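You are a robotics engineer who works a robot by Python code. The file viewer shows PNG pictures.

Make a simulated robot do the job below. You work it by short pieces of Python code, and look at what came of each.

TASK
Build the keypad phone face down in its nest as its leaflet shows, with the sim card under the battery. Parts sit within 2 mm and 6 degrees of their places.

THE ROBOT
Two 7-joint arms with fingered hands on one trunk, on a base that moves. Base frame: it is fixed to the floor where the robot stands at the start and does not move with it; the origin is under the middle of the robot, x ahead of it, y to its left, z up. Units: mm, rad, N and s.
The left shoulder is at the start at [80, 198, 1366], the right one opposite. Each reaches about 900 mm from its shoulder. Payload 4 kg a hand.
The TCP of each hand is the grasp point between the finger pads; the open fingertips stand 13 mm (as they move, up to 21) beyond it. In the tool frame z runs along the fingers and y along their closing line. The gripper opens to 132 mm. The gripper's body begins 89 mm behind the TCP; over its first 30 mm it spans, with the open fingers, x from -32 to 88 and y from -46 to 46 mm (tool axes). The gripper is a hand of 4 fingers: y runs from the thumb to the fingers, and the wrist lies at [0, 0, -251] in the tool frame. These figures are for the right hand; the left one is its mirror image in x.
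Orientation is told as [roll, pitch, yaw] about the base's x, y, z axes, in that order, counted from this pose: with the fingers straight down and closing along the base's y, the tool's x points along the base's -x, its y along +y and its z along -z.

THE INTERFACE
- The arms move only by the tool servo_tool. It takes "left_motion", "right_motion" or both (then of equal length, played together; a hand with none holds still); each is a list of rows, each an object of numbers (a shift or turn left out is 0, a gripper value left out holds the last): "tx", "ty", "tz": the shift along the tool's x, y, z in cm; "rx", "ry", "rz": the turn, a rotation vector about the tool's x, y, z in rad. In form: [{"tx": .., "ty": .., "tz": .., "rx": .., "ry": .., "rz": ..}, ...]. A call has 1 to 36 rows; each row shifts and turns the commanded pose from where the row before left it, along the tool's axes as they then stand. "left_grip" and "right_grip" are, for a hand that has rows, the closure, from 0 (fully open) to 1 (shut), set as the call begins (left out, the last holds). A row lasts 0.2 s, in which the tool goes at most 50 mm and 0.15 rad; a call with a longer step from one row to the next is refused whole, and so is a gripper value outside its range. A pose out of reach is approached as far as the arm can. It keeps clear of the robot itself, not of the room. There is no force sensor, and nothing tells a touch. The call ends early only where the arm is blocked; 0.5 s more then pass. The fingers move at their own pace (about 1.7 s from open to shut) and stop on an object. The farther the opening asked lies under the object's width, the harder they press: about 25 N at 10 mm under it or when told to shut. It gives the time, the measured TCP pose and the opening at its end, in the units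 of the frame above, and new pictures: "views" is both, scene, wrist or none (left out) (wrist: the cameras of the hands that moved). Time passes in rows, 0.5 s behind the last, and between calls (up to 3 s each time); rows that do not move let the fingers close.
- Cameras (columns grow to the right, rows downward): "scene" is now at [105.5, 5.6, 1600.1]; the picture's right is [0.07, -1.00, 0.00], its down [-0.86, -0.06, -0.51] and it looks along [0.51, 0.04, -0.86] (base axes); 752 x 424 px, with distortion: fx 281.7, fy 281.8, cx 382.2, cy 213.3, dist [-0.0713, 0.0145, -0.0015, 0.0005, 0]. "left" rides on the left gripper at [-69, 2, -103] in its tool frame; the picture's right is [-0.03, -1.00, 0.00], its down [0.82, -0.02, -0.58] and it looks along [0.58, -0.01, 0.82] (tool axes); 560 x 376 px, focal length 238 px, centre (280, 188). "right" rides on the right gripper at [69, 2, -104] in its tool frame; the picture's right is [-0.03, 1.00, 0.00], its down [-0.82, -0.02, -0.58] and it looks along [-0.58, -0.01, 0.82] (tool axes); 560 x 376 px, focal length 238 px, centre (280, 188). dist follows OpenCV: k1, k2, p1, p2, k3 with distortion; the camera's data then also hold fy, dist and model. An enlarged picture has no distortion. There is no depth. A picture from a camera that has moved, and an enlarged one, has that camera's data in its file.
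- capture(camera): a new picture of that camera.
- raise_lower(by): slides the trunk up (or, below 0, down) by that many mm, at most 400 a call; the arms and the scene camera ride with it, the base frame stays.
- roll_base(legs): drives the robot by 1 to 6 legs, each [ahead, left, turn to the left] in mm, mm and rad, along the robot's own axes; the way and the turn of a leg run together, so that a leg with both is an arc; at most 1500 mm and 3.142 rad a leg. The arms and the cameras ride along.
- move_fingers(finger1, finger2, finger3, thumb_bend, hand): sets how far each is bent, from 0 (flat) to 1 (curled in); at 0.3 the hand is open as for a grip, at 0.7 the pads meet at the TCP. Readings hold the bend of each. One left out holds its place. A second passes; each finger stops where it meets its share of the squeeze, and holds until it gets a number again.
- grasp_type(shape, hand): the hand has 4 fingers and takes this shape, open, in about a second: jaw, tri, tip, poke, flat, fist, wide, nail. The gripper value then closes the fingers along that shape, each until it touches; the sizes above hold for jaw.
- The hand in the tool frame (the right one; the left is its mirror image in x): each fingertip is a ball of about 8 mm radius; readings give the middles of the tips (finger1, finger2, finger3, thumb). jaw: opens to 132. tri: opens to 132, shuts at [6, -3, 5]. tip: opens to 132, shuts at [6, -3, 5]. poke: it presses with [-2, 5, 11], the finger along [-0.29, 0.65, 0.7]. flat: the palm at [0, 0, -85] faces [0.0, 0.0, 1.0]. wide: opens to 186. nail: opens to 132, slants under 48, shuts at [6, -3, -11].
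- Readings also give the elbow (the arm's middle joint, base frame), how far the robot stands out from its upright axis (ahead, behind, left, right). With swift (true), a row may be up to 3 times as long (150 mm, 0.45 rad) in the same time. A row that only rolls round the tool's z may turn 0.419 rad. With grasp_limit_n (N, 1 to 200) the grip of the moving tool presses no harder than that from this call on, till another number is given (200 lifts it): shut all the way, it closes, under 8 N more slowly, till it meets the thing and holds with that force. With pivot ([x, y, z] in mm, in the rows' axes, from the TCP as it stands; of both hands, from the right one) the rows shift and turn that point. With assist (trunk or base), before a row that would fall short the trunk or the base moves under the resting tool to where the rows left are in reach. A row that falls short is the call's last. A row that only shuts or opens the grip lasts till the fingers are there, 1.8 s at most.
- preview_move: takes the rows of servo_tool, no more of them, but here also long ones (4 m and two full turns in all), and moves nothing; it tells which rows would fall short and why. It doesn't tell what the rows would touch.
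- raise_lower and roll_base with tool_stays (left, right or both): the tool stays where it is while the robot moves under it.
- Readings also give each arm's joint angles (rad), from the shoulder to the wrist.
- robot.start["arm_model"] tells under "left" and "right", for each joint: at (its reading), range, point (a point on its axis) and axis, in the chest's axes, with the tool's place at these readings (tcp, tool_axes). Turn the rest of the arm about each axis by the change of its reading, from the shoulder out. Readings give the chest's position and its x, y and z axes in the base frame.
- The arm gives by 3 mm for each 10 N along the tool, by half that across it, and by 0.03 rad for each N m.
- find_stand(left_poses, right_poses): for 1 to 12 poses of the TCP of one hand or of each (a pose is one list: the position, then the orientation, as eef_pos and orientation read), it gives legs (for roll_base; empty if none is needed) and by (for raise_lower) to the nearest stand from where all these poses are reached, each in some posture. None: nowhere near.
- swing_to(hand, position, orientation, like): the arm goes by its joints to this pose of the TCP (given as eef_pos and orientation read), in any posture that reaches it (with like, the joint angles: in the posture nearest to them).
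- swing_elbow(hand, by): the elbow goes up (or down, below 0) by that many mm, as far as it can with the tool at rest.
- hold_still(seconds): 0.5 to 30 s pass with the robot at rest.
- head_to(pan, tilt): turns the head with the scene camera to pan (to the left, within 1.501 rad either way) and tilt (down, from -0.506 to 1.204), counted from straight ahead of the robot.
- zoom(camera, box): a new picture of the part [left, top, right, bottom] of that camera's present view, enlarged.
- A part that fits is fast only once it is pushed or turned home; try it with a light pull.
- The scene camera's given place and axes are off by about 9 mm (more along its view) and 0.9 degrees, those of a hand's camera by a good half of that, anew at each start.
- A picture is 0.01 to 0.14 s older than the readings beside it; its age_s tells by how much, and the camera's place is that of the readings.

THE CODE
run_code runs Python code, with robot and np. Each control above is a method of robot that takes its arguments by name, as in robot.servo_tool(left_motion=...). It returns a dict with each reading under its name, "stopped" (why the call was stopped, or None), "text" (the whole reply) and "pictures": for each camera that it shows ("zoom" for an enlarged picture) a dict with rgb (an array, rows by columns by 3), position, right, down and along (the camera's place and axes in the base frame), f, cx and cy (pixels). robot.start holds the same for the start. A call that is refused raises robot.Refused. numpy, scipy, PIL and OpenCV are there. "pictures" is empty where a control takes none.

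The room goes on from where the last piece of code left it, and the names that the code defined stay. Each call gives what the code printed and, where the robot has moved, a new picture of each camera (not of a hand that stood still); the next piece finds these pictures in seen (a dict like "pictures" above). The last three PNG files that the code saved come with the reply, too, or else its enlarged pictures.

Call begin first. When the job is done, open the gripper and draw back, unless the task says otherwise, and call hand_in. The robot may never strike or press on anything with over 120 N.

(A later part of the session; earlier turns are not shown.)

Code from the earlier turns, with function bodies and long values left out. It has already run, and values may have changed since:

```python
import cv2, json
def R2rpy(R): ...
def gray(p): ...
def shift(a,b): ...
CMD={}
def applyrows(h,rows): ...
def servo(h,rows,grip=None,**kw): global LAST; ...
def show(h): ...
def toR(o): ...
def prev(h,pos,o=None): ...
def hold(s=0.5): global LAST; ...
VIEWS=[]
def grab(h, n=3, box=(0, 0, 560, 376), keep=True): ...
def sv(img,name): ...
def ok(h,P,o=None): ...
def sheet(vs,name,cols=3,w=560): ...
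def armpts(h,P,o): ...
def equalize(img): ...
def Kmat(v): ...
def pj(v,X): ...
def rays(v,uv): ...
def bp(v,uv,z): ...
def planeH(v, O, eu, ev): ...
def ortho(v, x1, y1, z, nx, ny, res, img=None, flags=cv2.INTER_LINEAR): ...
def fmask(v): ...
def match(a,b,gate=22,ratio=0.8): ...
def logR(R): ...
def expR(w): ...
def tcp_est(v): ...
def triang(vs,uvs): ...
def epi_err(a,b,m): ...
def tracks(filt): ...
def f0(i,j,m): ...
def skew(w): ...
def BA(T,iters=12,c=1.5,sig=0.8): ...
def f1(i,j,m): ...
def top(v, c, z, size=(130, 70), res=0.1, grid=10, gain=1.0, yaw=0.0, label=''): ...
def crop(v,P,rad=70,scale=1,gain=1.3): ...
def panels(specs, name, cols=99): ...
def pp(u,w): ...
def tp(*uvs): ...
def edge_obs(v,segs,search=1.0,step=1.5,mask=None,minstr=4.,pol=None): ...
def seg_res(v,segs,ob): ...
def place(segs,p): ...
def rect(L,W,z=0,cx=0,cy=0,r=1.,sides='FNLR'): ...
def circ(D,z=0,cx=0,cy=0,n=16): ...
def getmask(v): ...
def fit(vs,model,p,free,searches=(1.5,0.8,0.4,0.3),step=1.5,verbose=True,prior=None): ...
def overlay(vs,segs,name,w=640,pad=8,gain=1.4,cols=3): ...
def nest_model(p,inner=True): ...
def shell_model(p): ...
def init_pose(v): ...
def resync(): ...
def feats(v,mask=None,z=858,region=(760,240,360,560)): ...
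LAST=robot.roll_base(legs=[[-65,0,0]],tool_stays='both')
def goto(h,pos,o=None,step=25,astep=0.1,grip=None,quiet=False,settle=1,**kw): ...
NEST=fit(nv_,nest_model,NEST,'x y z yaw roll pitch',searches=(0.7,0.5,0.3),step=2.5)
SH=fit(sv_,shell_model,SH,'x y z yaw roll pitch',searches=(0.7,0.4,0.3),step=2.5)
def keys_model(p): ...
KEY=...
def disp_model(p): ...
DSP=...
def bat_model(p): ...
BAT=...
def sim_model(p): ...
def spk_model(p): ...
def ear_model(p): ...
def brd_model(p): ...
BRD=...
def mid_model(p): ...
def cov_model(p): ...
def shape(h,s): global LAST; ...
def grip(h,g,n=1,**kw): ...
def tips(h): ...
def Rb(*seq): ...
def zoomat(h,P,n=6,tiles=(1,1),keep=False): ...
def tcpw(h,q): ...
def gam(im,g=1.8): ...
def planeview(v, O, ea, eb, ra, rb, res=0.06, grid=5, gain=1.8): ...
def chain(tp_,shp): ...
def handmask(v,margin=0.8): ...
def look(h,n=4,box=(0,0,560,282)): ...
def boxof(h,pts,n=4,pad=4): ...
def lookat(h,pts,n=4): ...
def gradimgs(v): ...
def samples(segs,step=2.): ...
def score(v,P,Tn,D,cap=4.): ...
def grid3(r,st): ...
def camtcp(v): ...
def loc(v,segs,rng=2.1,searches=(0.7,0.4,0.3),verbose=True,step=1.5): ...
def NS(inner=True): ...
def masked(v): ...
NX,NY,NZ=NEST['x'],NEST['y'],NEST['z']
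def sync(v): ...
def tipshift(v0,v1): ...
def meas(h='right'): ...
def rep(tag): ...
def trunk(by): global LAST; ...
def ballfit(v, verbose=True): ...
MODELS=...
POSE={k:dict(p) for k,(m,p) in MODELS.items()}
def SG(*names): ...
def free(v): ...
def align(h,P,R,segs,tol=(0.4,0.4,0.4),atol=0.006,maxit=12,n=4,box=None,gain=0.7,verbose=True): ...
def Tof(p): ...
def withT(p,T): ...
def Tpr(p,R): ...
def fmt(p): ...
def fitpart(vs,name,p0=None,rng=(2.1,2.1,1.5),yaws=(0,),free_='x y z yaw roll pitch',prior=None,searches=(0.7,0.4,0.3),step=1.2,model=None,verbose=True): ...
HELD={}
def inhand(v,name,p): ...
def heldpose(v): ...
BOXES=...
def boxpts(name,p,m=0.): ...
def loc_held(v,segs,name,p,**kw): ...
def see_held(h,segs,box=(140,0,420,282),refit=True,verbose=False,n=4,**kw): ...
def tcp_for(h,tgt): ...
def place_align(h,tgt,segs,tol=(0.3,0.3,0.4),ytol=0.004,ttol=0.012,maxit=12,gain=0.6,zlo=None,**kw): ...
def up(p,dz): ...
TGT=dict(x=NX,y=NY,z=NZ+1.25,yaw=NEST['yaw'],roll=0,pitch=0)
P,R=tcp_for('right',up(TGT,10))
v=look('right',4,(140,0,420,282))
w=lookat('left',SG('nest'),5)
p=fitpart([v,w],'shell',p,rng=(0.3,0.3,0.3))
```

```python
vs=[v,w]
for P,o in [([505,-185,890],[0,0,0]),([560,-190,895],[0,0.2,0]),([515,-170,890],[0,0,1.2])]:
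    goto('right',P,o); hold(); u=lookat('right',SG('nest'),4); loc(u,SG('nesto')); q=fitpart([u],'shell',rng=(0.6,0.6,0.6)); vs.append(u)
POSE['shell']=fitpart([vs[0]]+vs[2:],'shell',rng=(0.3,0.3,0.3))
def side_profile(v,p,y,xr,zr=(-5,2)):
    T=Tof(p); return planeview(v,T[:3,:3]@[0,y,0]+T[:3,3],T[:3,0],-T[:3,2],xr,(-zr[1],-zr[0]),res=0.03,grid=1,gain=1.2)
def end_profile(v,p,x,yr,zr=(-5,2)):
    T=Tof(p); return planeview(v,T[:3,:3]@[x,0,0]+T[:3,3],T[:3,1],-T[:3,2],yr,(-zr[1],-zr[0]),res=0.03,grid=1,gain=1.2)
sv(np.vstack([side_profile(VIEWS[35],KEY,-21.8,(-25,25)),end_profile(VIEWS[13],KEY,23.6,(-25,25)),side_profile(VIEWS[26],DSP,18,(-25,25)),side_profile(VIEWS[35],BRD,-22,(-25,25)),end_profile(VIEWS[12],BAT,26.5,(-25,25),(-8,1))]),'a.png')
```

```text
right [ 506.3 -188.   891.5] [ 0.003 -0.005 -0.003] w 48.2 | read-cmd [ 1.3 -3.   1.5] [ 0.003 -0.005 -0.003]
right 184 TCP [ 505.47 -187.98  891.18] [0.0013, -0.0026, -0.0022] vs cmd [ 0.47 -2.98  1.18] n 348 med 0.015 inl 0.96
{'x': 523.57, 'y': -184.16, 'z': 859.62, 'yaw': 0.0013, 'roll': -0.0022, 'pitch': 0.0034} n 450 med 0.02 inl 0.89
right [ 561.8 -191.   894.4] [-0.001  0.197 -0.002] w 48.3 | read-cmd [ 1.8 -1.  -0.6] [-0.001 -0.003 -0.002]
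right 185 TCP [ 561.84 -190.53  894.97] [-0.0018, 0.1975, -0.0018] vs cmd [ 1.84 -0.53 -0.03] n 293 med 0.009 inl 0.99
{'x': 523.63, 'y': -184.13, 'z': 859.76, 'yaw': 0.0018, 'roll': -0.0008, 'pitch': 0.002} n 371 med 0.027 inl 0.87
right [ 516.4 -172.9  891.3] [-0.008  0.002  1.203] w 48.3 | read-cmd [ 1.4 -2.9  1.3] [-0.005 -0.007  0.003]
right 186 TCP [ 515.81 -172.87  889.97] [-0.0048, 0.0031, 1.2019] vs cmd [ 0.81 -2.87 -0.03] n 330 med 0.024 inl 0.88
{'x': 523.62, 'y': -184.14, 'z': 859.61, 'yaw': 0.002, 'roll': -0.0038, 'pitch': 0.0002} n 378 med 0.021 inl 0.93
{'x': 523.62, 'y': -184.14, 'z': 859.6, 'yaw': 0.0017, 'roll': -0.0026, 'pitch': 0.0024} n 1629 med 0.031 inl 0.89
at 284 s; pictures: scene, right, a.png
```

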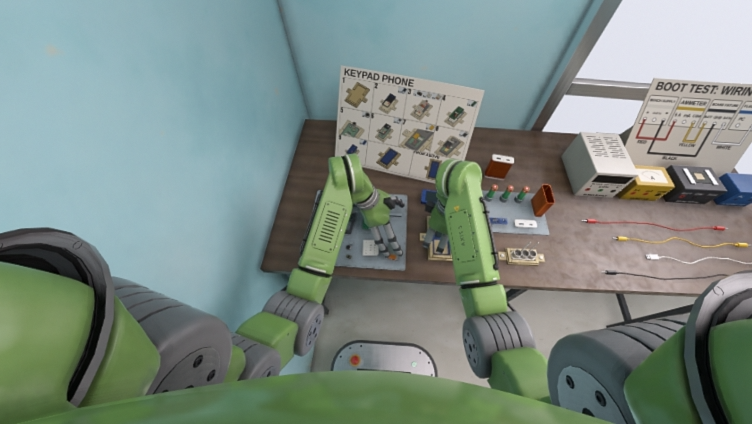

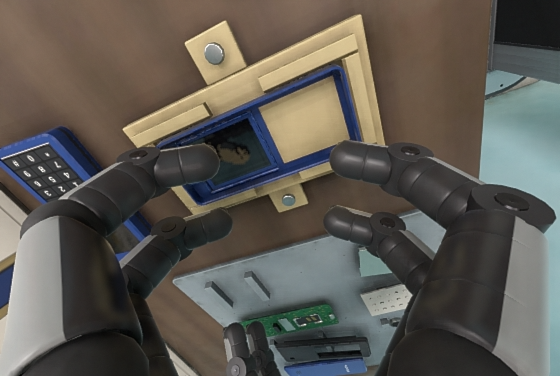

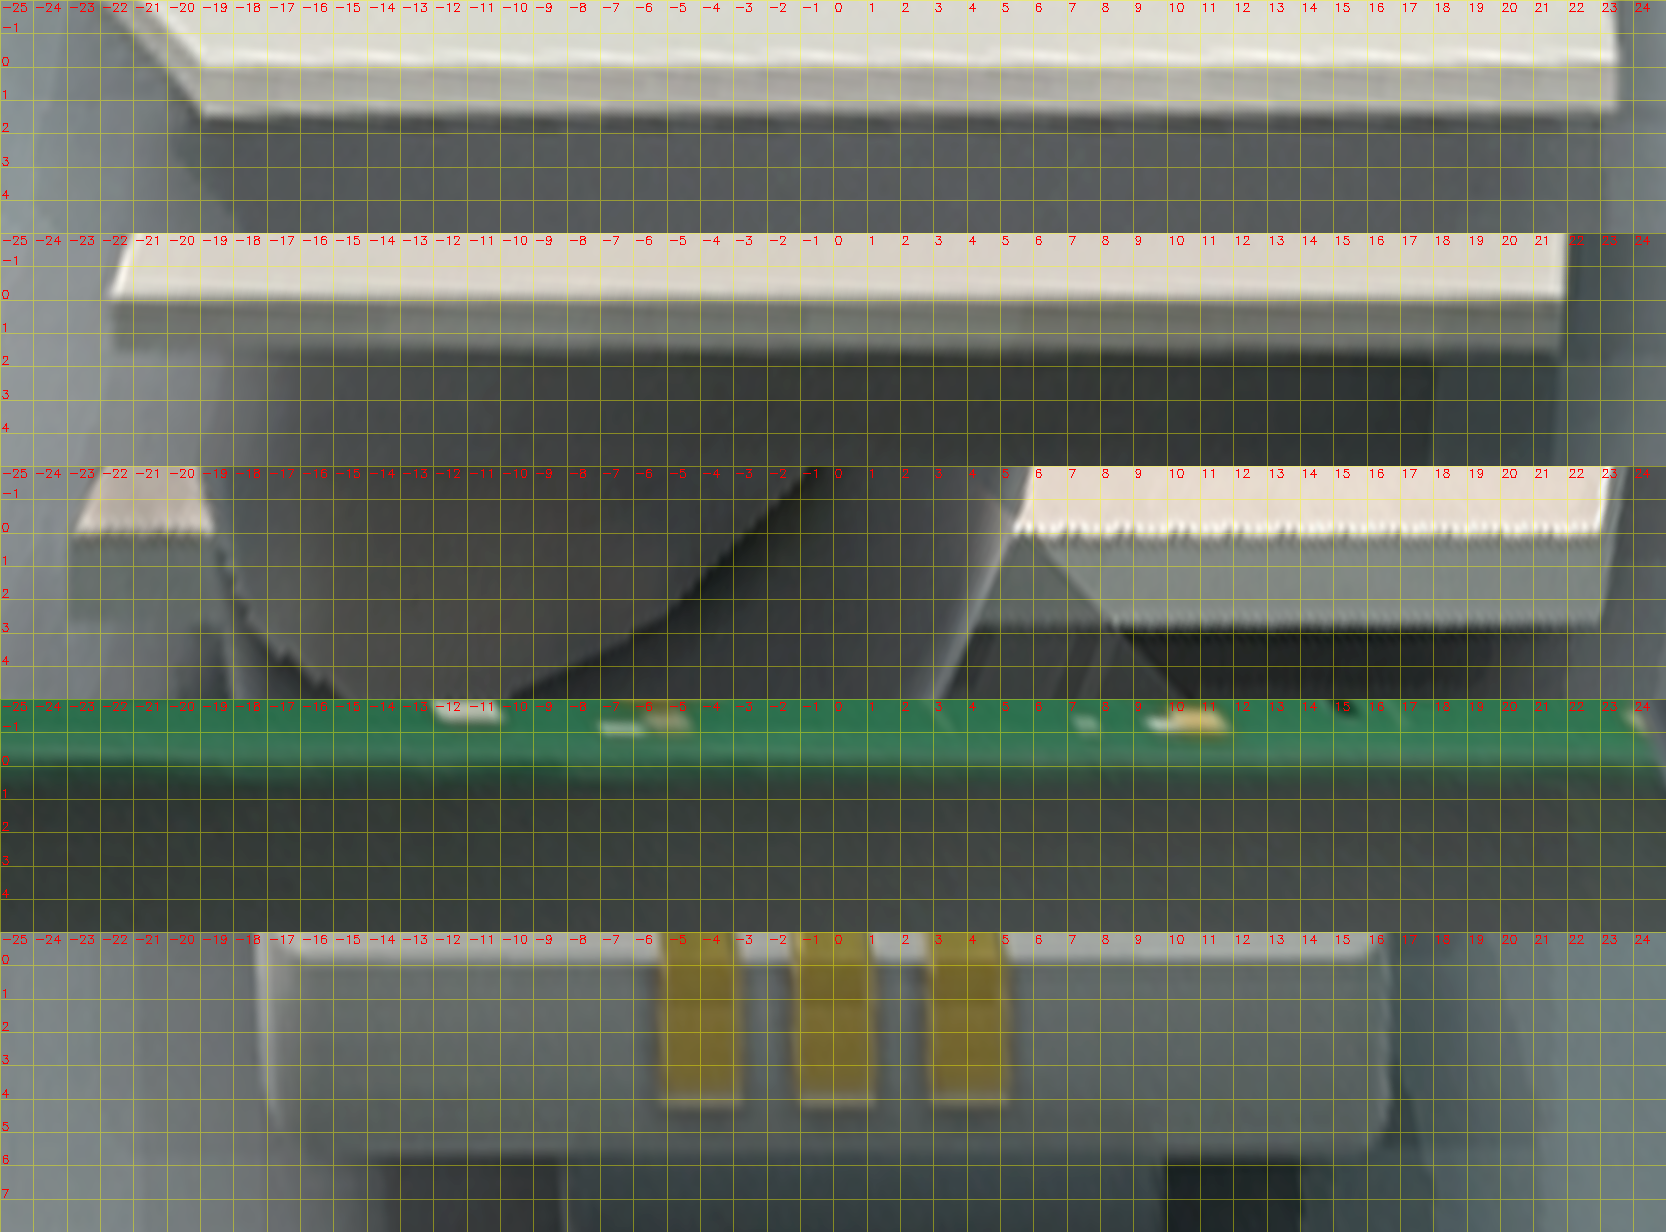

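```python
POSE['shell'].update(roll=0,pitch=0)
def align(h,P,R,segs,tol=(0.4,0.4,0.4),atol=0.009,ytol=0.006,maxit=14,n=4,box=(140,0,420,282),gain=0.6,verbose=True):
    P=np.array(P,float); R=toR(R)
    for it in range(maxit):
        v=look(h,n,box); p,Rm=loc(v,segs,verbose=False); free(v)
        e=P-p; ew=logR(R@Rm.T); v['ok']=False
        if verbose: print('  align',it,'err',e.round(2),(ew*1e3).round(1))
        if (np.abs(e)<=tol).all() and np.abs(ew[:2]).max()<atol and abs(ew[2])<ytol: v['ok']=True; break
        if it==maxit-1: print('  not converged'); break
        g=np.where(np.abs(e)>1.3,1.0,gain)
        goto(h,CMD[h][0]+g*e,expR(ew*(np.abs(ew)>[atol*0.8,atol*0.8,ytol*0.6])*[0.55,0.55,0.8])@CMD[h][1],quiet=True,settle=3)
    return v
def gfor(gap): return 1-(gap-7.8)/132.   # grip value for a given gap between the nails
goto('left',[500,150,940],Rb(('z',1.57),('x',-0.3)))
goto('right',[500,-120,900],[0,0,0]); grip('right',gfor(43.6+5.5))
Tk=Tof(KEY); P=Tk[:3,3]+Tk[:3,:3]@[0.8,0,-1.6-0.1-1.7]; o=[0,0,KEY['yaw']]
goto('right',P+[0,0,40],o); goto('right',P+[0,0,9],o,step=8); hold()
segs=SG('keys','disp','board')
v=align('right',P+[0,0,9],o,segs,tol=(0.7,0.7,0.8))
if v['ok']: v=align('right',P,o,segs,tol=(0.6,0.5,0.22),atol=0.007)
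overlay([v],SG('keys'),'a.png',w=900,pad=20); show('right')
```

```text
left [497.  151.  938.9] [-0.002  0.305  1.571] w 131.9 | read-cmd [-3.   1.  -1.1] [-0.005 -0.002  0.002]
right [ 501.  -120.7  899.7] [-0.007 -0.003 -0.004] w 48.3 | read-cmd [ 1.  -0.7 -0.3] [-0.007 -0.003 -0.004]
right [478.4  16.8 900.7] [ 0.001 -0.005  0.069] w 41.6 | read-cmd [1.6 1.3 0.9] [ 0.001 -0.005  0.   ]
right [477.7  14.7 869.7] [-0.004 -0.001  0.068] w 41.6 | read-cmd [ 0.9 -0.8  0.9] [-0.004 -0.001 -0.001]
  align 0 err [ 0.3   1.29 -0.97] [2.5 4.3 0.9]
  align 1 err [ 0.4   0.65 -0.35] [2.6 3.9 0.8]
  align 0 err [ 0.4   0.65 -9.35] [2.6 3.9 0.8]
  align 1 err [ 0.75 -0.4  -0.12] [3.1 1.2 0.7]
  align 2 err [ 0.17  0.25 -0.13] [2.6 1.8 0.4]
right [478.   15.2 860.1] [-0.004 -0.001  0.068] w 41.6 | read-cmd [ 0.3 -1.2  1.3] [-0.004 -0.001 -0.001]
at 297 s; pictures: scene, right, left, a.png
```

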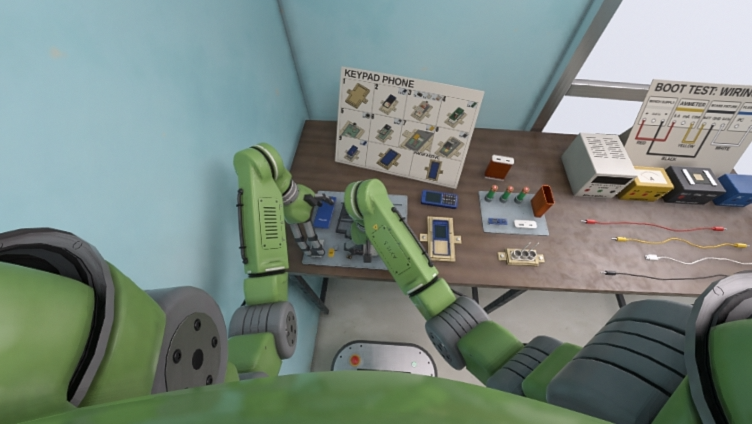

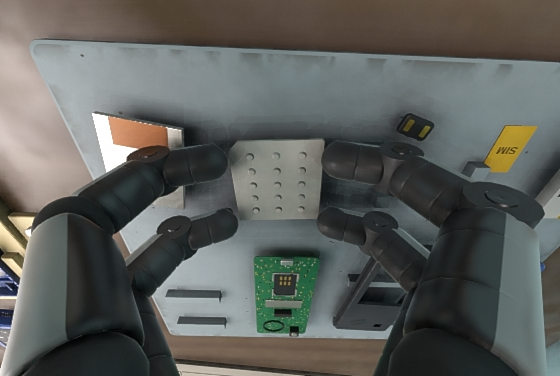

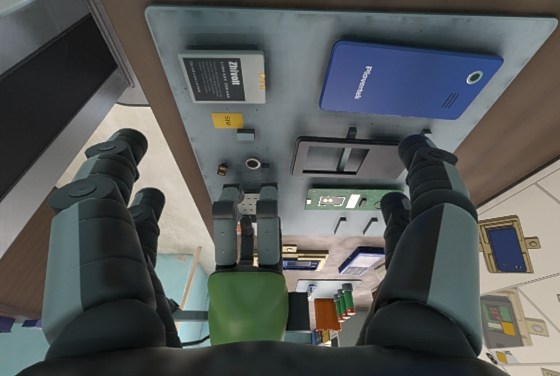

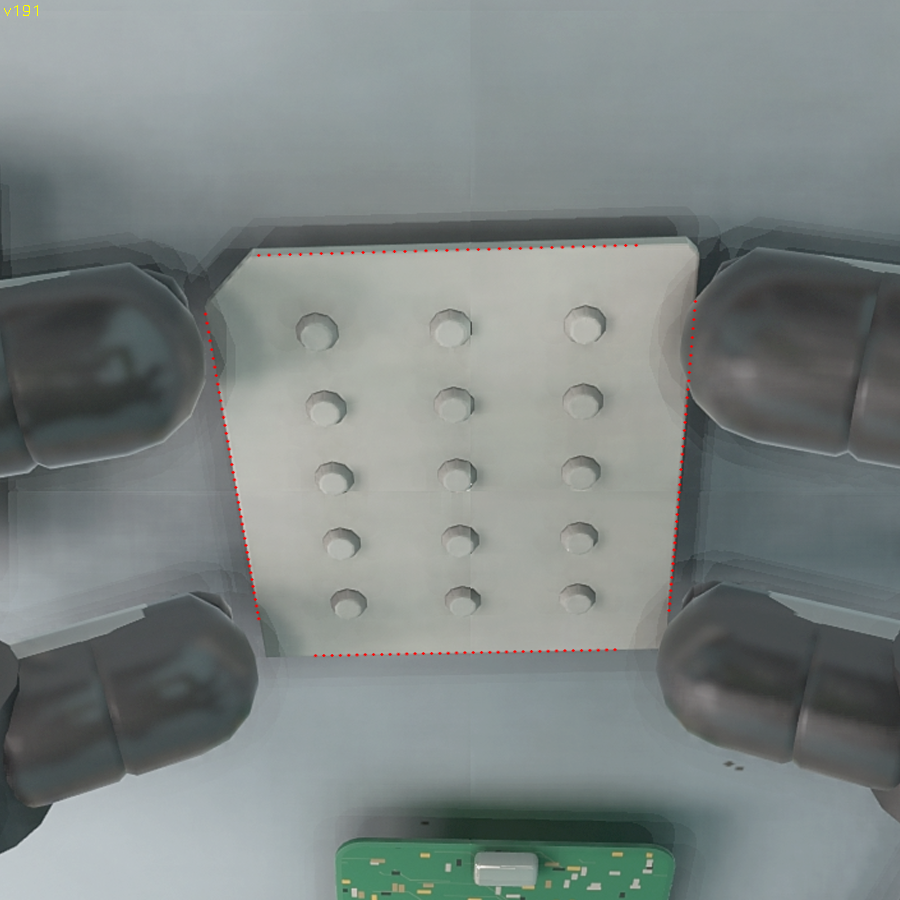

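```python
def close_and_check(h,name,segs,N=5,box=(140,0,420,282),n=4,rows=12,**kw):
    grip(h,1.0,n=rows,grasp_limit_n=N); hold(1); show(h); print(LAST[h+'_fingertips'])
    v=look(h,n,box); loc_held(v,segs,name,POSE[name]); p=fitpart([v],name,**kw); print('was',fmt(POSE[name])); inhand(v,name,p); free(v); return v,p
def recheck(h,box=(140,0,420,282),n=4,**kw):
    name,T=HELD[h]; v=look(h,n,box); kw.setdefault('rng',(0.9,0.9,0.9)); p=fitpart([v],name,heldpose(v),**kw); inhand(v,name,p); free(v); return v,p
v,p=close_and_check('right','keys',SG('disp','board','mid'))
goto('right',CMD['right'][0]+[0,0,4],step=2,quiet=True); hold(); v,p=recheck('right')
overlay([v],place(keys_model(p),p),'a.png',w=800,pad=20)
```

```text
right [478.1  15.  860.4] [-0.004 -0.001  0.068] w 36.6 | read-cmd [ 0.4 -1.4  1.6] [-0.004 -0.001 -0.001]
[[17.5, 26.2, -10.8], [-17.6, 26.1, -11.5], [-18.4, -26.9, -11.5], [18.0, -27.2, -11.1]]
right 192 TCP [476.87  15.13 860.22] [-0.0017, -0.0038, 0.0673] vs cmd [-0.8  -1.25  1.43] n 129 med 0.033 inl 0.79
{'x': 475.84, 'y': 14.57, 'z': 863.05, 'yaw': 0.0611, 'roll': 0.0001, 'pitch': -0.0153} n 90 med 0.009 inl 1.0
was xyz 476.00 15.40 863.20 rpy 0.0009 0.0011 0.0688
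  in hand [ 1.05 -0.49 -2.84] [  1.8 -11.5  -6.2]
{'x': 475.87, 'y': 14.06, 'z': 865.9, 'yaw': 0.062, 'roll': -0.0036, 'pitch': -0.0119} n 91 med 0.01 inl 0.99
  in hand [ 1.04 -0.49 -2.7 ] [ -2.2 -10.   -5.9]
at 302 s; pictures: scene, right, a.png
```

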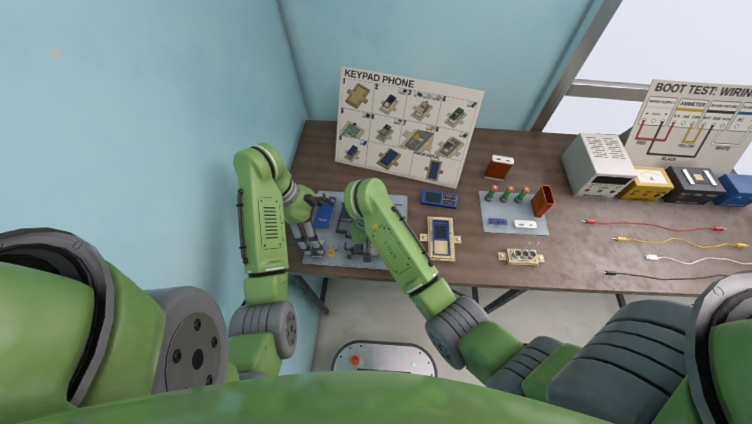

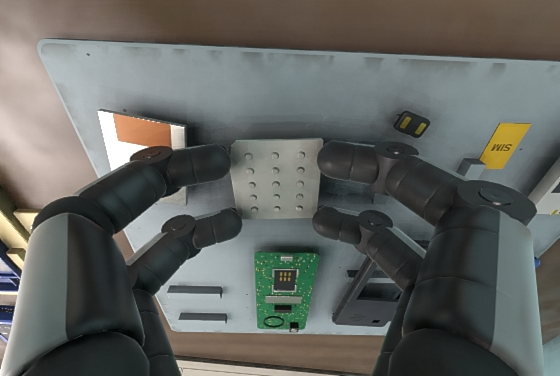

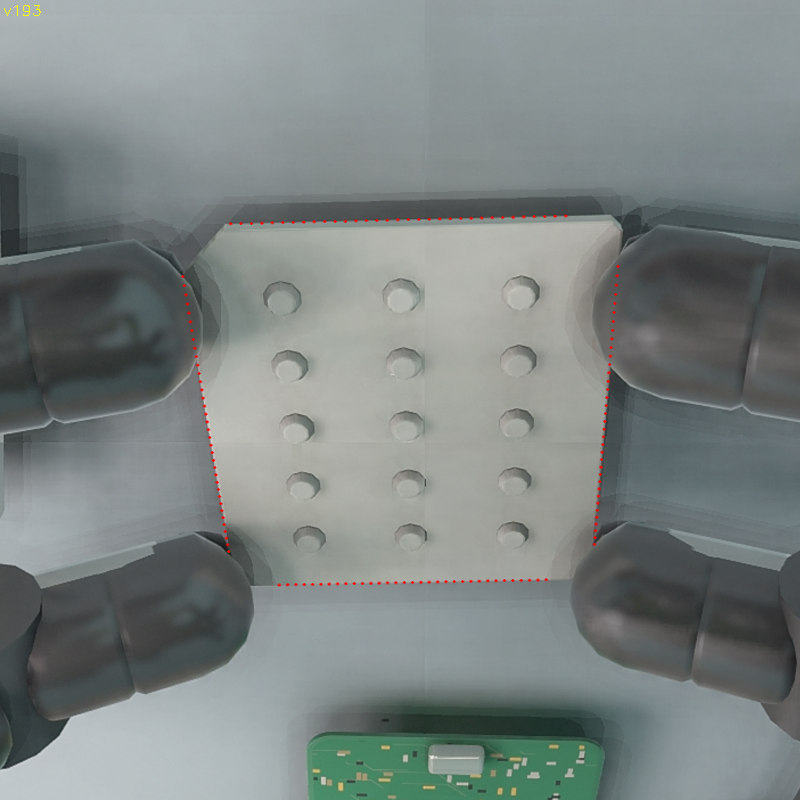

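```python
def keys_model(p):
    s=rect(p['L'],p['W'],0,r=5.5)+(rect(p['L'],p['W'],-p['th'],r=5.5,sides=p['bot']) if p.get('bot') else [])
    for i in range(-2,3):
        for j in (-1,0,1): s+=circ(p['D'],0,p['xb']+i*p['px'],j*p['py'],n=6)
    return s
KEY.update(D=3.8,xb=0,px=8,py=12,th=1.55,bot='N')
KEY=fit([32,33],keys_model,KEY,'D xb px py th',searches=(0.4,0.3),step=1.2)
MODELS['keys']=(keys_model,KEY); POSE['keys']=dict(KEY)
goto('right',CMD['right'][0]+[0,0,30],step=6,quiet=True); hold()
v,p=recheck('right',searches=(0.5,0.3,0.25))
overlay([v],place(keys_model(p),p),'a.png',w=800,pad=10)
```

```text
{'D': 3.98, 'xb': 0.01, 'px': 8.02, 'py': 12.0, 'th': 1.52} n 621 med 0.031 inl 0.81
{'x': 477.63, 'y': 13.51, 'z': 896.68, 'yaw': 0.0628, 'roll': 0.0177, 'pitch': -0.0047} n 279 med 0.034 inl 0.85
  in hand [ 0.67 -1.01 -2.72] [18.9 -2.7 -6. ]
at 304 s; pictures: scene, right, a.png
```

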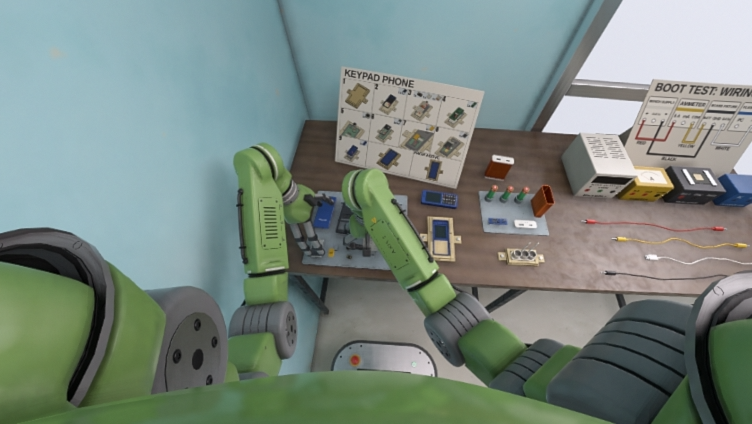

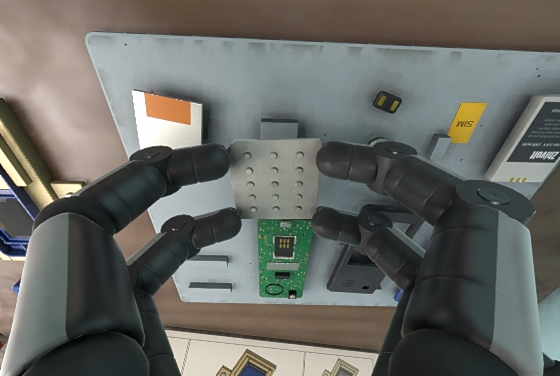

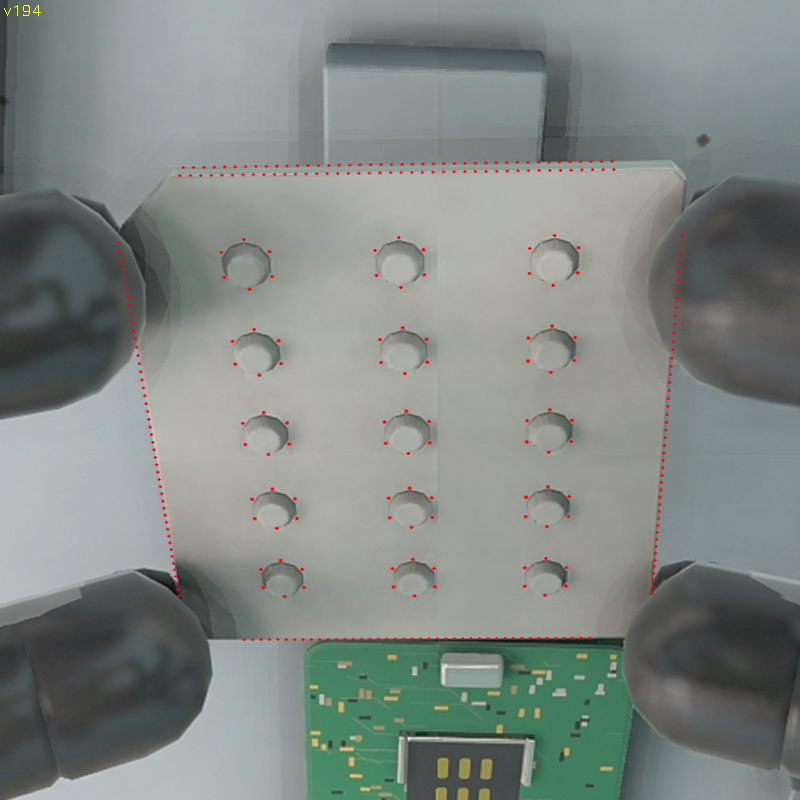

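```python
def onshell(x,y,z,yaw=0.):
    T=Tof(POSE['shell']); P=T[:3,3]+T[:3,:3]@[x,y,z]; return dict(x=P[0],y=P[1],z=P[2],yaw=POSE['shell']['yaw']+yaw,roll=0,pitch=0)
hold(3); v,p=recheck('right',searches=(0.5,0.3,0.25))
TGT=onshell(-30.05,0,1.55)
P,R=tcp_for('right',up(TGT,30)); goto('right',P,R,step=8,astep=0.03); hold()
v,p=recheck('right',searches=(0.5,0.3,0.25))
goto('left',[490,-45,905],Rb(('z',1.57),('x',-0.45)))
P,R=tcp_for('right',up(TGT,14)); goto('right',P,R,step=5); hold()
v,p=place_align('right',up(TGT,13),SG('nesto','shell'),tol=(0.6,0.6,0.8),verbose=True,searches=(0.5,0.3,0.25),ttol=0.02,maxit=5)
w=lookat('left',SG('nest'),5); loc(w,SG('nesto')); sv(gam(w['img'][::-1,::-1],1.3),'b.png')
overlay([w],place(keys_model(p),p),'a.png',w=900,pad=10)
```

```text
{'x': 477.66, 'y': 13.55, 'z': 896.72, 'yaw': 0.0631, 'roll': 0.0142, 'pitch': -0.0002} n 281 med 0.037 inl 0.81
  in hand [ 0.63 -0.93 -2.76] [15.4  1.8 -5.8]
right [ 492.8 -185.6  888.8] [-0.016 -0.006  0.009] w 36.4 | read-cmd [-1.4 -2.3  0.4] [-0.001 -0.004  0.001]
{'x': 492.64, 'y': -186.13, 'z': 891.6, 'yaw': 0.0047, 'roll': -0.0143, 'pitch': -0.0046} n 285 med 0.028 inl 0.93
  in hand [ 0.6  -0.57 -2.85] [ 4.5  0.7 -4.9]
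left [486.1 -46.  905.5] [0.002 0.447 1.574] w 131.9 | read-cmd [-3.9 -1.   0.5] [0.003 0.002 0.003]
right [ 493.7 -187.5  872.1] [-0.001 -0.002 -0.001] w 36.4 | read-cmd [-0.5 -3.9 -0.2] [ 0.003 -0.001 -0.008]
right 197 TCP [ 493.08 -187.59  873.09] [-0.0025, -0.0016, 0.0007] vs cmd [-1.08 -3.96  0.8 ] n 479 med 0.022 inl 0.91
{'x': 492.43, 'y': -188.14, 'z': 876.02, 'yaw': -0.0033, 'roll': 0.003, 'pitch': 0.0001} n 279 med 0.021 inl 0.95
  place 0 err [ 1.14  3.95 -1.88] [-3.  -0.1  5.1] slip [ 0.06  0.02 -0.08] [0.94 0.93 0.83]
right 198 TCP [ 493.89 -183.4   870.68] [-0.0025, -0.0003, 0.009] vs cmd [-0.96 -3.72  0.27] n 476 med 0.019 inl 0.91
{'x': 493.23, 'y': -183.96, 'z': 873.63, 'yaw': 0.0049, 'roll': 0.0022, 'pitch': 0.0015} n 283 med 0.018 inl 0.94
  place 1 err [ 0.33 -0.24  0.52] [-2.2 -1.5 -3.1] slip [ 0.   -0.   -0.01] [-0.81  0.11 -0.06]
left 199 TCP [485.86 -45.75 903.26] [0.0007, 0.4591, 1.5757] vs cmd [-4.14 -0.75 -1.74] n 271 med 0.045 inl 0.77
at 318 s; pictures: scene, right, left, b.png, a.png
```

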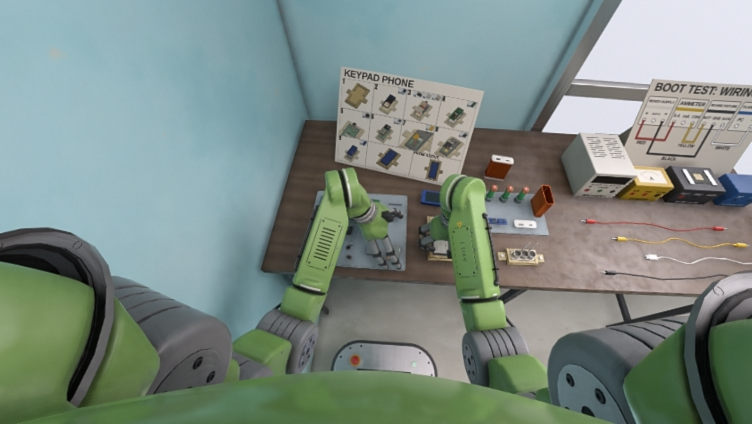

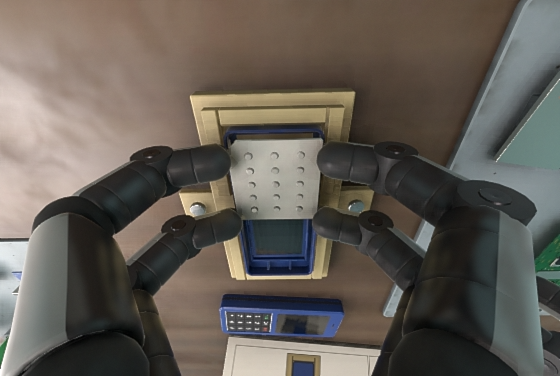

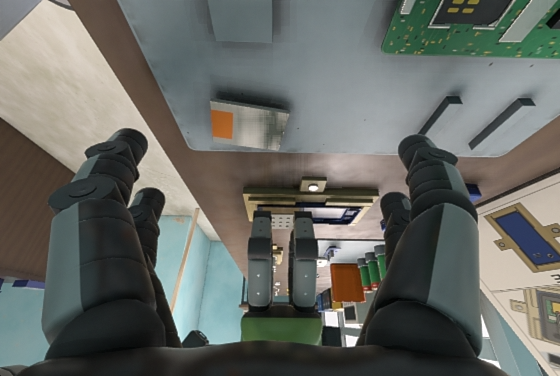

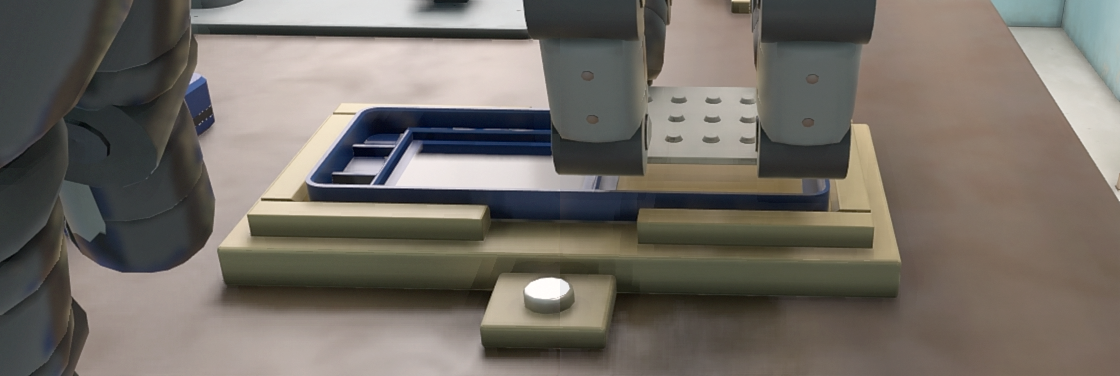

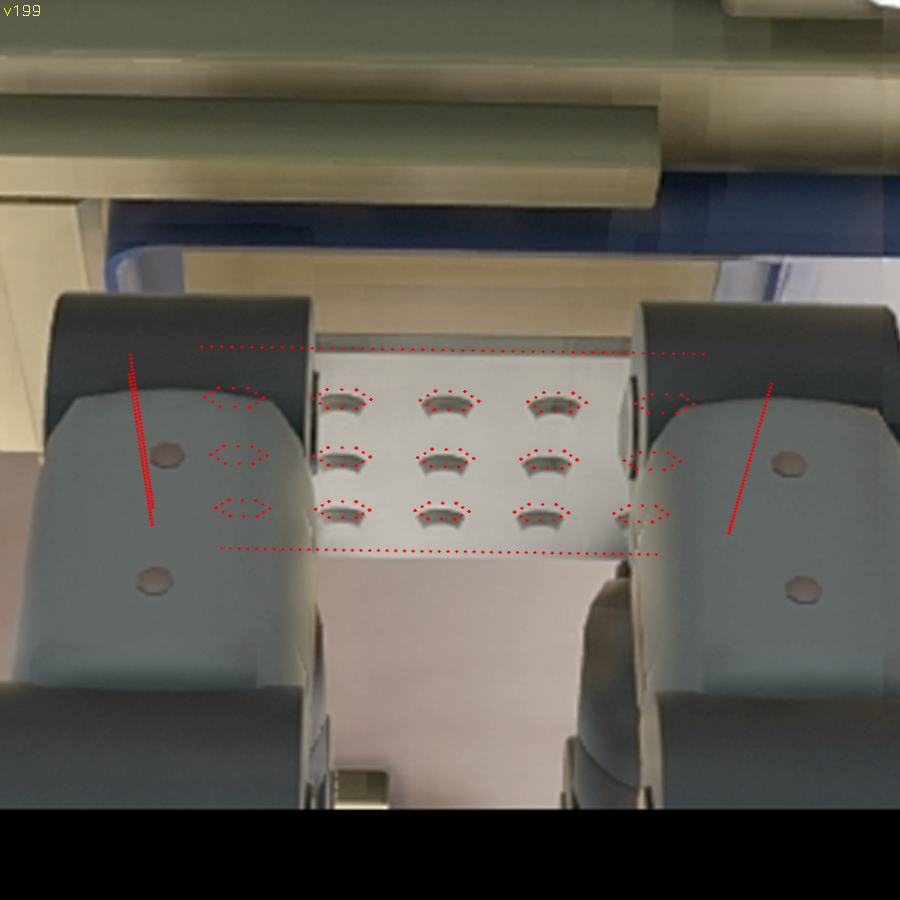

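```python
KW=dict(searches=(0.5,0.3,0.25))
v,p=place_align('right',up(TGT,6.9),SG('nesto','shell'),tol=(0.3,0.3,0.45),ytol=0.006,ttol=0.015,maxit=15,**KW)
print(v['ok'],fmt(p))
w=lookat('left',SG('nest'),5); sv(gam(w['img'][::-1,::-1],1.3),'b.png')
overlay([v],np.concatenate([SG('shell'),place(keys_model(p),p)]),'a.png',w=900,pad=3)
```

```text
place 0 err [ 0.33 -0.24 -5.58] [-2.3 -1.5 -3.1] slip [ 0.  0. -0.] [ 0.16 -0.02 -0.  ]
  place 1 err [ 0.27 -0.8   0.46] [-4.6 -1.  -3.9] slip [-0.03  0.    0.04] [ 0.41 -0.13  0.08]
  place 2 err [-1.64  0.06 -0.23] [-5.7 -2.3 -4.2] slip [ 0.07  0.01 -0.11] [0.6  1.71 0.37]
  place 3 err [ 1.15 -0.82  0.59] [ 0.2 -1.3  4.7] slip [-0.08 -0.01  0.13] [-0.57 -1.52 -0.34]
  place 4 err [ 1.2  -0.61  0.2 ] [-0.  -1.2  4.4] slip [ 0.01 -0.   -0.02] [0.08 0.01 0.18]
  place 5 err [-0.24 -0.49  0.12] [ 0.1 -2.2 -4.5] slip [ 0.    0.   -0.01] [-0.09 -0.11 -0.07]
  place 6 err [ 0.36 -0.11 -0.15] [-1.2 -5.7 -4.5] slip [ 0.12 -0.   -0.21] [1.44 3.34 0.35]
  place 7 err [-0.17  0.87  0.25] [ 1.7 -2.3  5.1] slip [-0.19 -0.03  0.3 ] [-2.29 -4.19 -0.81]
  place 8 err [-1.05 -0.29 -0.49] [29.7 -7.   3.9] slip [ 0.2   0.04 -0.31] [3.28 4.07 1.74]
  place 9 err [-0.52 -0.1  -0.07] [-16.8  -1.5  -1.6] slip [-0.13 -0.01  0.2 ] [-1.24 -2.58 -0.38]
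  place 10 err [-1.09  0.13 -0.52] [-8.9 -1.5 -1.4] slip [-0.01 -0.    0.02] [-0.38 -0.24 -0.28]
  place 11 err [ 0.79 -0.58 -0.21] [-6.7 -1.2 -2. ] slip [ 0.03  0.   -0.03] [ 0.33 -0.1   0.39]
  place 12 err [ 0.85 -0.47 -0.22] [-7.9 -1.5 -1.8] slip [-0.  0.  0.] [-0.01  0.06 -0.  ]
  place 13 err [-0.38 -0.05  0.66] [27.5 -2.2  0.5] slip [-0.04 -0.02  0.05] [-3.07 -0.07 -1.75]
  place 14 err [ 0.24 -0.88  0.18] [10.   0.8 -1.7] slip [ 0.01  0.02 -0.02] [3.11 0.38 1.66]
  not converged
False xyz 493.32 -183.31 867.87 rpy -0.0100 -0.0008 0.0035
at 332 s; pictures: scene, right, b.png, a.png
```

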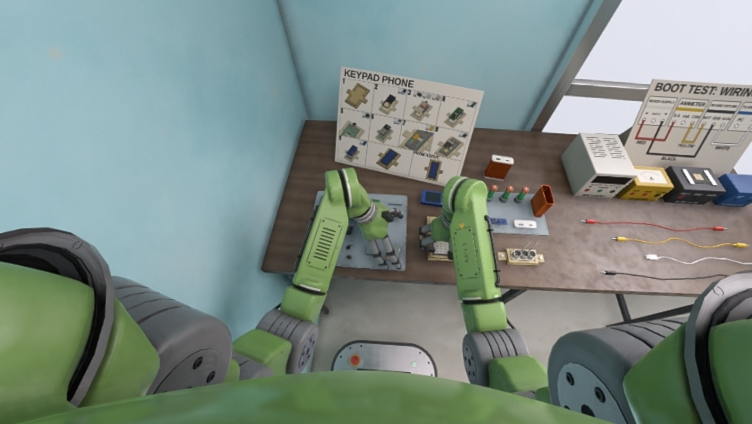

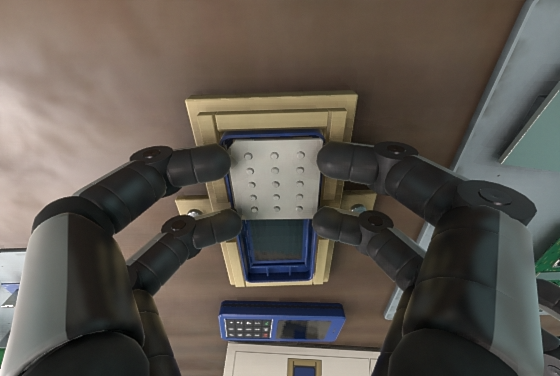

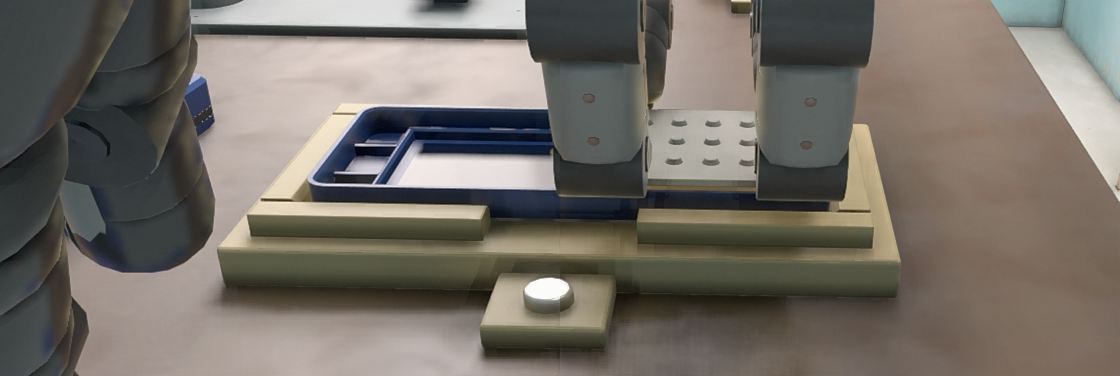

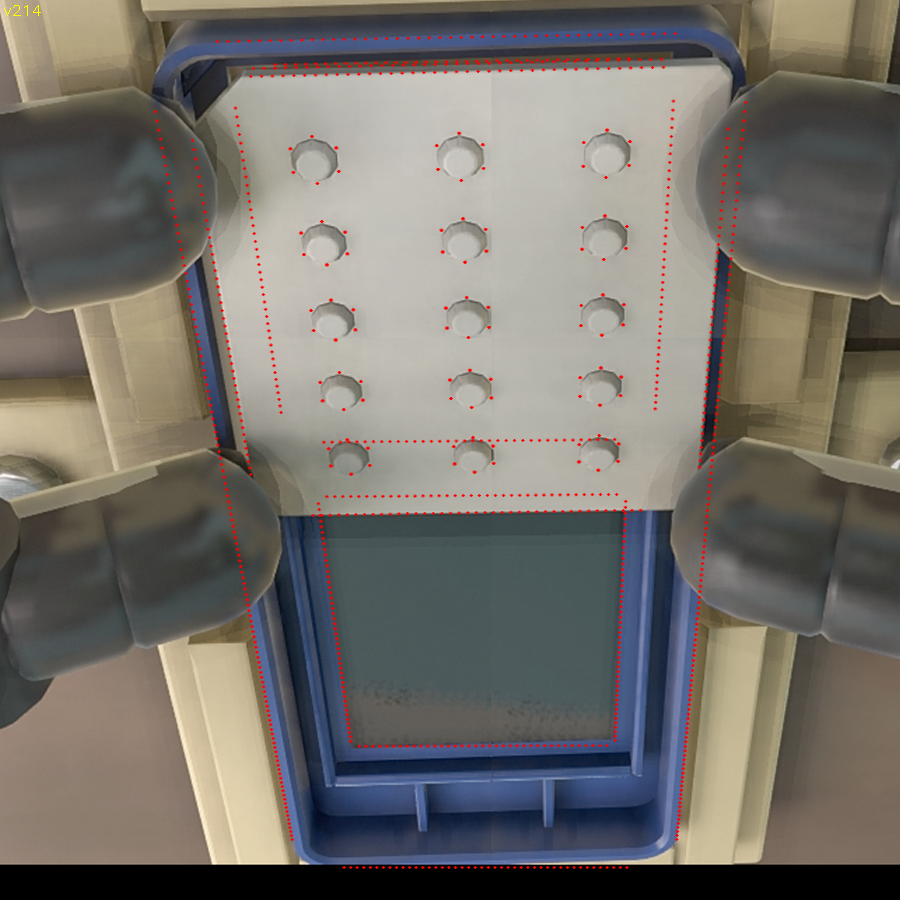

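```python
def loc(v,segs,rng=2.1,searches=(0.6,0.35,0.25),verbose=True,step=1.5):
    segs=np.array(segs); v['t']=v['t0'].copy(); v['R']=v['R0'].copy()
    P,Tn=samples(segs,2.5); D=grid3((rng,)*3,0.3); s=score(v,P,Tn,D); s=s/s.max()-0.012*(D**2).sum(1); v['t']=v['t']-D[s.argmax()]
    for se in searches:
        ob=edge_obs(v,segs,se,step,getmask(v)); c=max(0.06,se/5)
        for k in range(4):
            t0_,R0_=v['t'].copy(),v['R'].copy()
            def f(x):
                w=dict(K=v['K'],t=t0_+x[:3],R=R0_@expR(x[3:]*0.01))
                return np.r_[seg_res(w,segs,ob)/0.15,(w['t']-v['t0'])/0.8,logR(v['R0'].T@w['R'])/0.0012]
            r=f(np.zeros(6)); J=np.array([(f(1e-4*np.eye(6)[i])-r)/1e-4 for i in range(6)]).T
            wt=np.r_[1/(1+(r[:-6]*0.15/c)**2),np.ones(6)]; x=-np.linalg.solve(J.T@(J*wt[:,None]),J.T@(wt*r))
            v['t']=t0_+x[:3]; v['R']=R0_@expR(x[3:]*0.01)
    p,R=camtcp(v); r=np.abs(r[:-6])*0.15; v['inl']=(r<0.12).mean()
    if verbose: print(v['h'],v['id'],'TCP',p.round(2),R2rpy(R).round(4).tolist(),'vs cmd',(p-v['cmd'][0]).round(2),'n',len(r),'med',np.median(r).round(3),'inl',v['inl'].round(2),'drot',(logR(v['R0'].T@v['R'])*1e3).round(1))
    return p,R
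rng_=np.random.default_rng(0)
def seek(h,measure,tol,ytol,ttol,maxit,pivot=None):
    # measure() -> (v, error of position, error of turn, point at which they are told)
    tol=np.array(tol,float); goals=[]; wg=[]; Rc0=CMD[h][1].copy(); last=None
    for it in range(maxit):
        v,e,ew,pt=measure(); v['ok']=bool((np.abs(e)<=tol).all() and abs(ew[2])<ytol and np.abs(ew[:2]).max()<ttol)
        print('  %d err'%it,e.round(2),(ew*1e3).round(1),'inl %.2f'%v['inl'],*([a.round(2) for a in (v['slip'][0],v['slip'][1]*1e3)] if 'slip' in v else []))
        if v['ok']: break
        if it==maxit-1: print('  not converged'); break
        lev=pt-camtcp(v)[0]
        if np.abs(e).max()>3 or np.abs(ew).max()>0.02: goals=[]; wg=[]
        stuck=last is not None and np.abs(e-last).max()<0.15
        goals.append(CMD[h][0]+lev+e); wg.append(logR(CMD[h][1]@Rc0.T)+ew)
        G=np.mean(goals[-5:],0); W=np.mean(wg[-5:],0)+rng_.normal(0,1,3)*[0.001,0.001,0.0005]*(len(goals)>1)
        if len(goals)>1: G=G+rng_.normal(0,0.1,3)+(0.5*e if stuck else 0)
        Rn=expR(W)@Rc0; last=e
        goto(h,G-Rn@CMD[h][1].T@lev,Rn,quiet=True,settle=3,step=3,astep=0.02)
    return v
def place_align(h,tgt,segs,tol=(0.3,0.3,0.4),ytol=0.007,ttol=0.015,maxit=15,**kw):
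    def m():
        v,p=see_held(h,segs,**kw); return v,Tof(tgt)[:3,3]-Tof(p)[:3,3],logR(Tof(tgt)[:3,:3]@Tof(p)[:3,:3].T),Tof(p)[:3,3]
    v=seek(h,m,tol,ytol,ttol,maxit); return v,v['part']
def align(h,P,R,segs,tol=(0.4,0.4,0.4),atol=0.009,ytol=0.008,maxit=15,n=4,box=(140,0,420,282),at=(0,0,0)):
    P=np.array(P,float); R=toR(R)
    def m():
        v=look(h,n,box); p,Rm=loc(v,segs,verbose=False); free(v); pt=p+Rm@np.array(at,float); return v,P-pt,logR(R@Rm.T),pt
    return seek(h,m,tol,ytol,atol,maxit)
v,p=see_held('right',SG('nesto'),verbose=True,**KW); print(fmt(p))
m0=v['mask'].copy(); cv2.fillConvexPoly(v['mask'],cv2.convexHull(pj(v,boxpts('keys',p,1.0)).astype(np.int32)),0)
q=fitpart([v],'shell',rng=(0.9,0.9,0),free_='x y yaw'); print(fmt(POSE['shell']))
```

```text
right 216 TCP [ 493.83 -183.5   865.18] [0.0193, -0.0034, 0.0066] vs cmd [-0.27 -1.79  0.09] n 273 med 0.021 inl 0.97 drot [-0.3 -0.2 -0.1]
{'x': 493.2, 'y': -184.14, 'z': 868.08, 'yaw': 0.0037, 'roll': 0.0258, 'pitch': -0.0009} n 282 med 0.024 inl 0.91
xyz 493.20 -184.14 868.08 rpy 0.0258 -0.0009 0.0037
{'x': 523.34, 'y': -184.74, 'yaw': 0.0041} n 198 med 0.016 inl 1.0
xyz 523.62 -184.14 859.60 rpy 0.0000 0.0000 0.0017
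at 332 s; pictures: 1332_zoom.png, 1333_zoom.png, 1334_zoom.png
```

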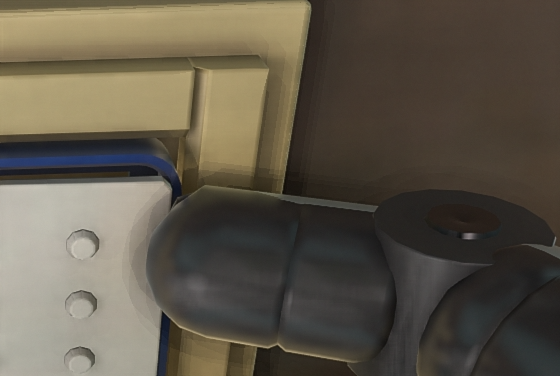

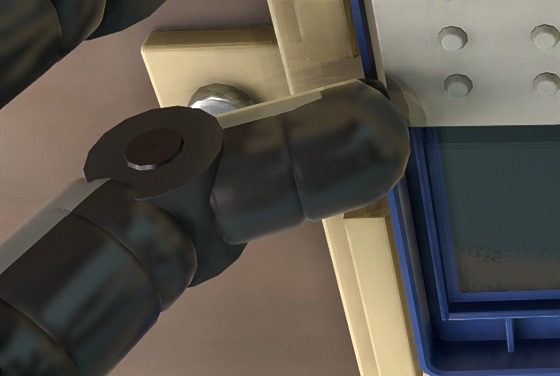

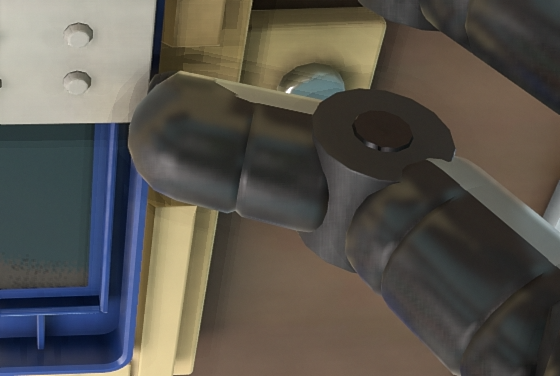

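```python
def track(v,name,held=None,rng=(0.9,0.9,0),verbose=False,model=None):
    m0=v['mask']
    if held:
        m=m0.copy(); cv2.fillConvexPoly(m,cv2.convexHull(pj(v,boxpts(*held,1.0)).astype(np.int32)),0); v['mask']=m
    v.pop('gx',None); q=fitpart([v],name,rng=rng,free_='x y yaw',verbose=verbose,searches=(0.4,0.3,0.25),step=2,model=model); v['mask']=m0; free(v); return q
def rel(base,x,y,z,yaw=0.):
    T=Tof(POSE[base]); P=T[:3,3]+T[:3,:3]@[x,y,z]; return dict(x=P[0],y=P[1],z=P[2],yaw=POSE[base]['yaw']+yaw,roll=0,pitch=0)
def place_rel(h,base,xyz,segs=None,tol=(0.3,0.3,0.4),ytol=0.007,ttol=0.015,maxit=15,bmodel=None,yaw=0.,tilt=(0,0),**kw):
    def m():
        v,p=see_held(h,SG('nesto') if segs is None else segs,**kw)
        q=track(v,base,(HELD[h][0],p),model=bmodel); d=np.array([q[k]-POSE[base][k] for k in ('x','y','yaw')])
        if np.abs(d[:2]).max()>0.15: print('   base moved',d.round(3))
        POSE[base]=q; tgt=rel(base,*xyz,yaw); tgt['roll'],tgt['pitch']=tilt
        return v,Tof(tgt)[:3,3]-Tof(p)[:3,3],logR(Tof(tgt)[:3,:3]@Tof(p)[:3,:3].T),Tof(p)[:3,3]
    v=seek(h,m,tol,ytol,ttol,maxit); return v,v['part']
POSE['shell']=q
goto('right',CMD['right'][0]+[0,0,1.0],expR([-0.02,0,0])@CMD['right'][1],quiet=True)
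v,p=place_rel('right','shell',(-30.05,0,1.55+7.4),tol=(0.35,0.3,0.6),**KW); print(v['ok'],fmt(p),fmt(POSE['shell']))
overlay([v],np.concatenate([SG('shell'),place(keys_model(p),p)]),'a.png',w=700,pad=3)
```

```text
0 err [-0.28 -0.11 -0.44] [-7.1 -0.3  0.7] inl 0.97 [ 0.04 -0.   -0.05] [-1.13  0.67 -0.29]
True xyz 493.57 -184.72 868.98 rpy 0.0071 0.0003 0.0032 xyz 523.35 -184.71 859.60 rpy 0.0000 0.0000 0.0039
at 333 s; pictures: scene, a.png
```

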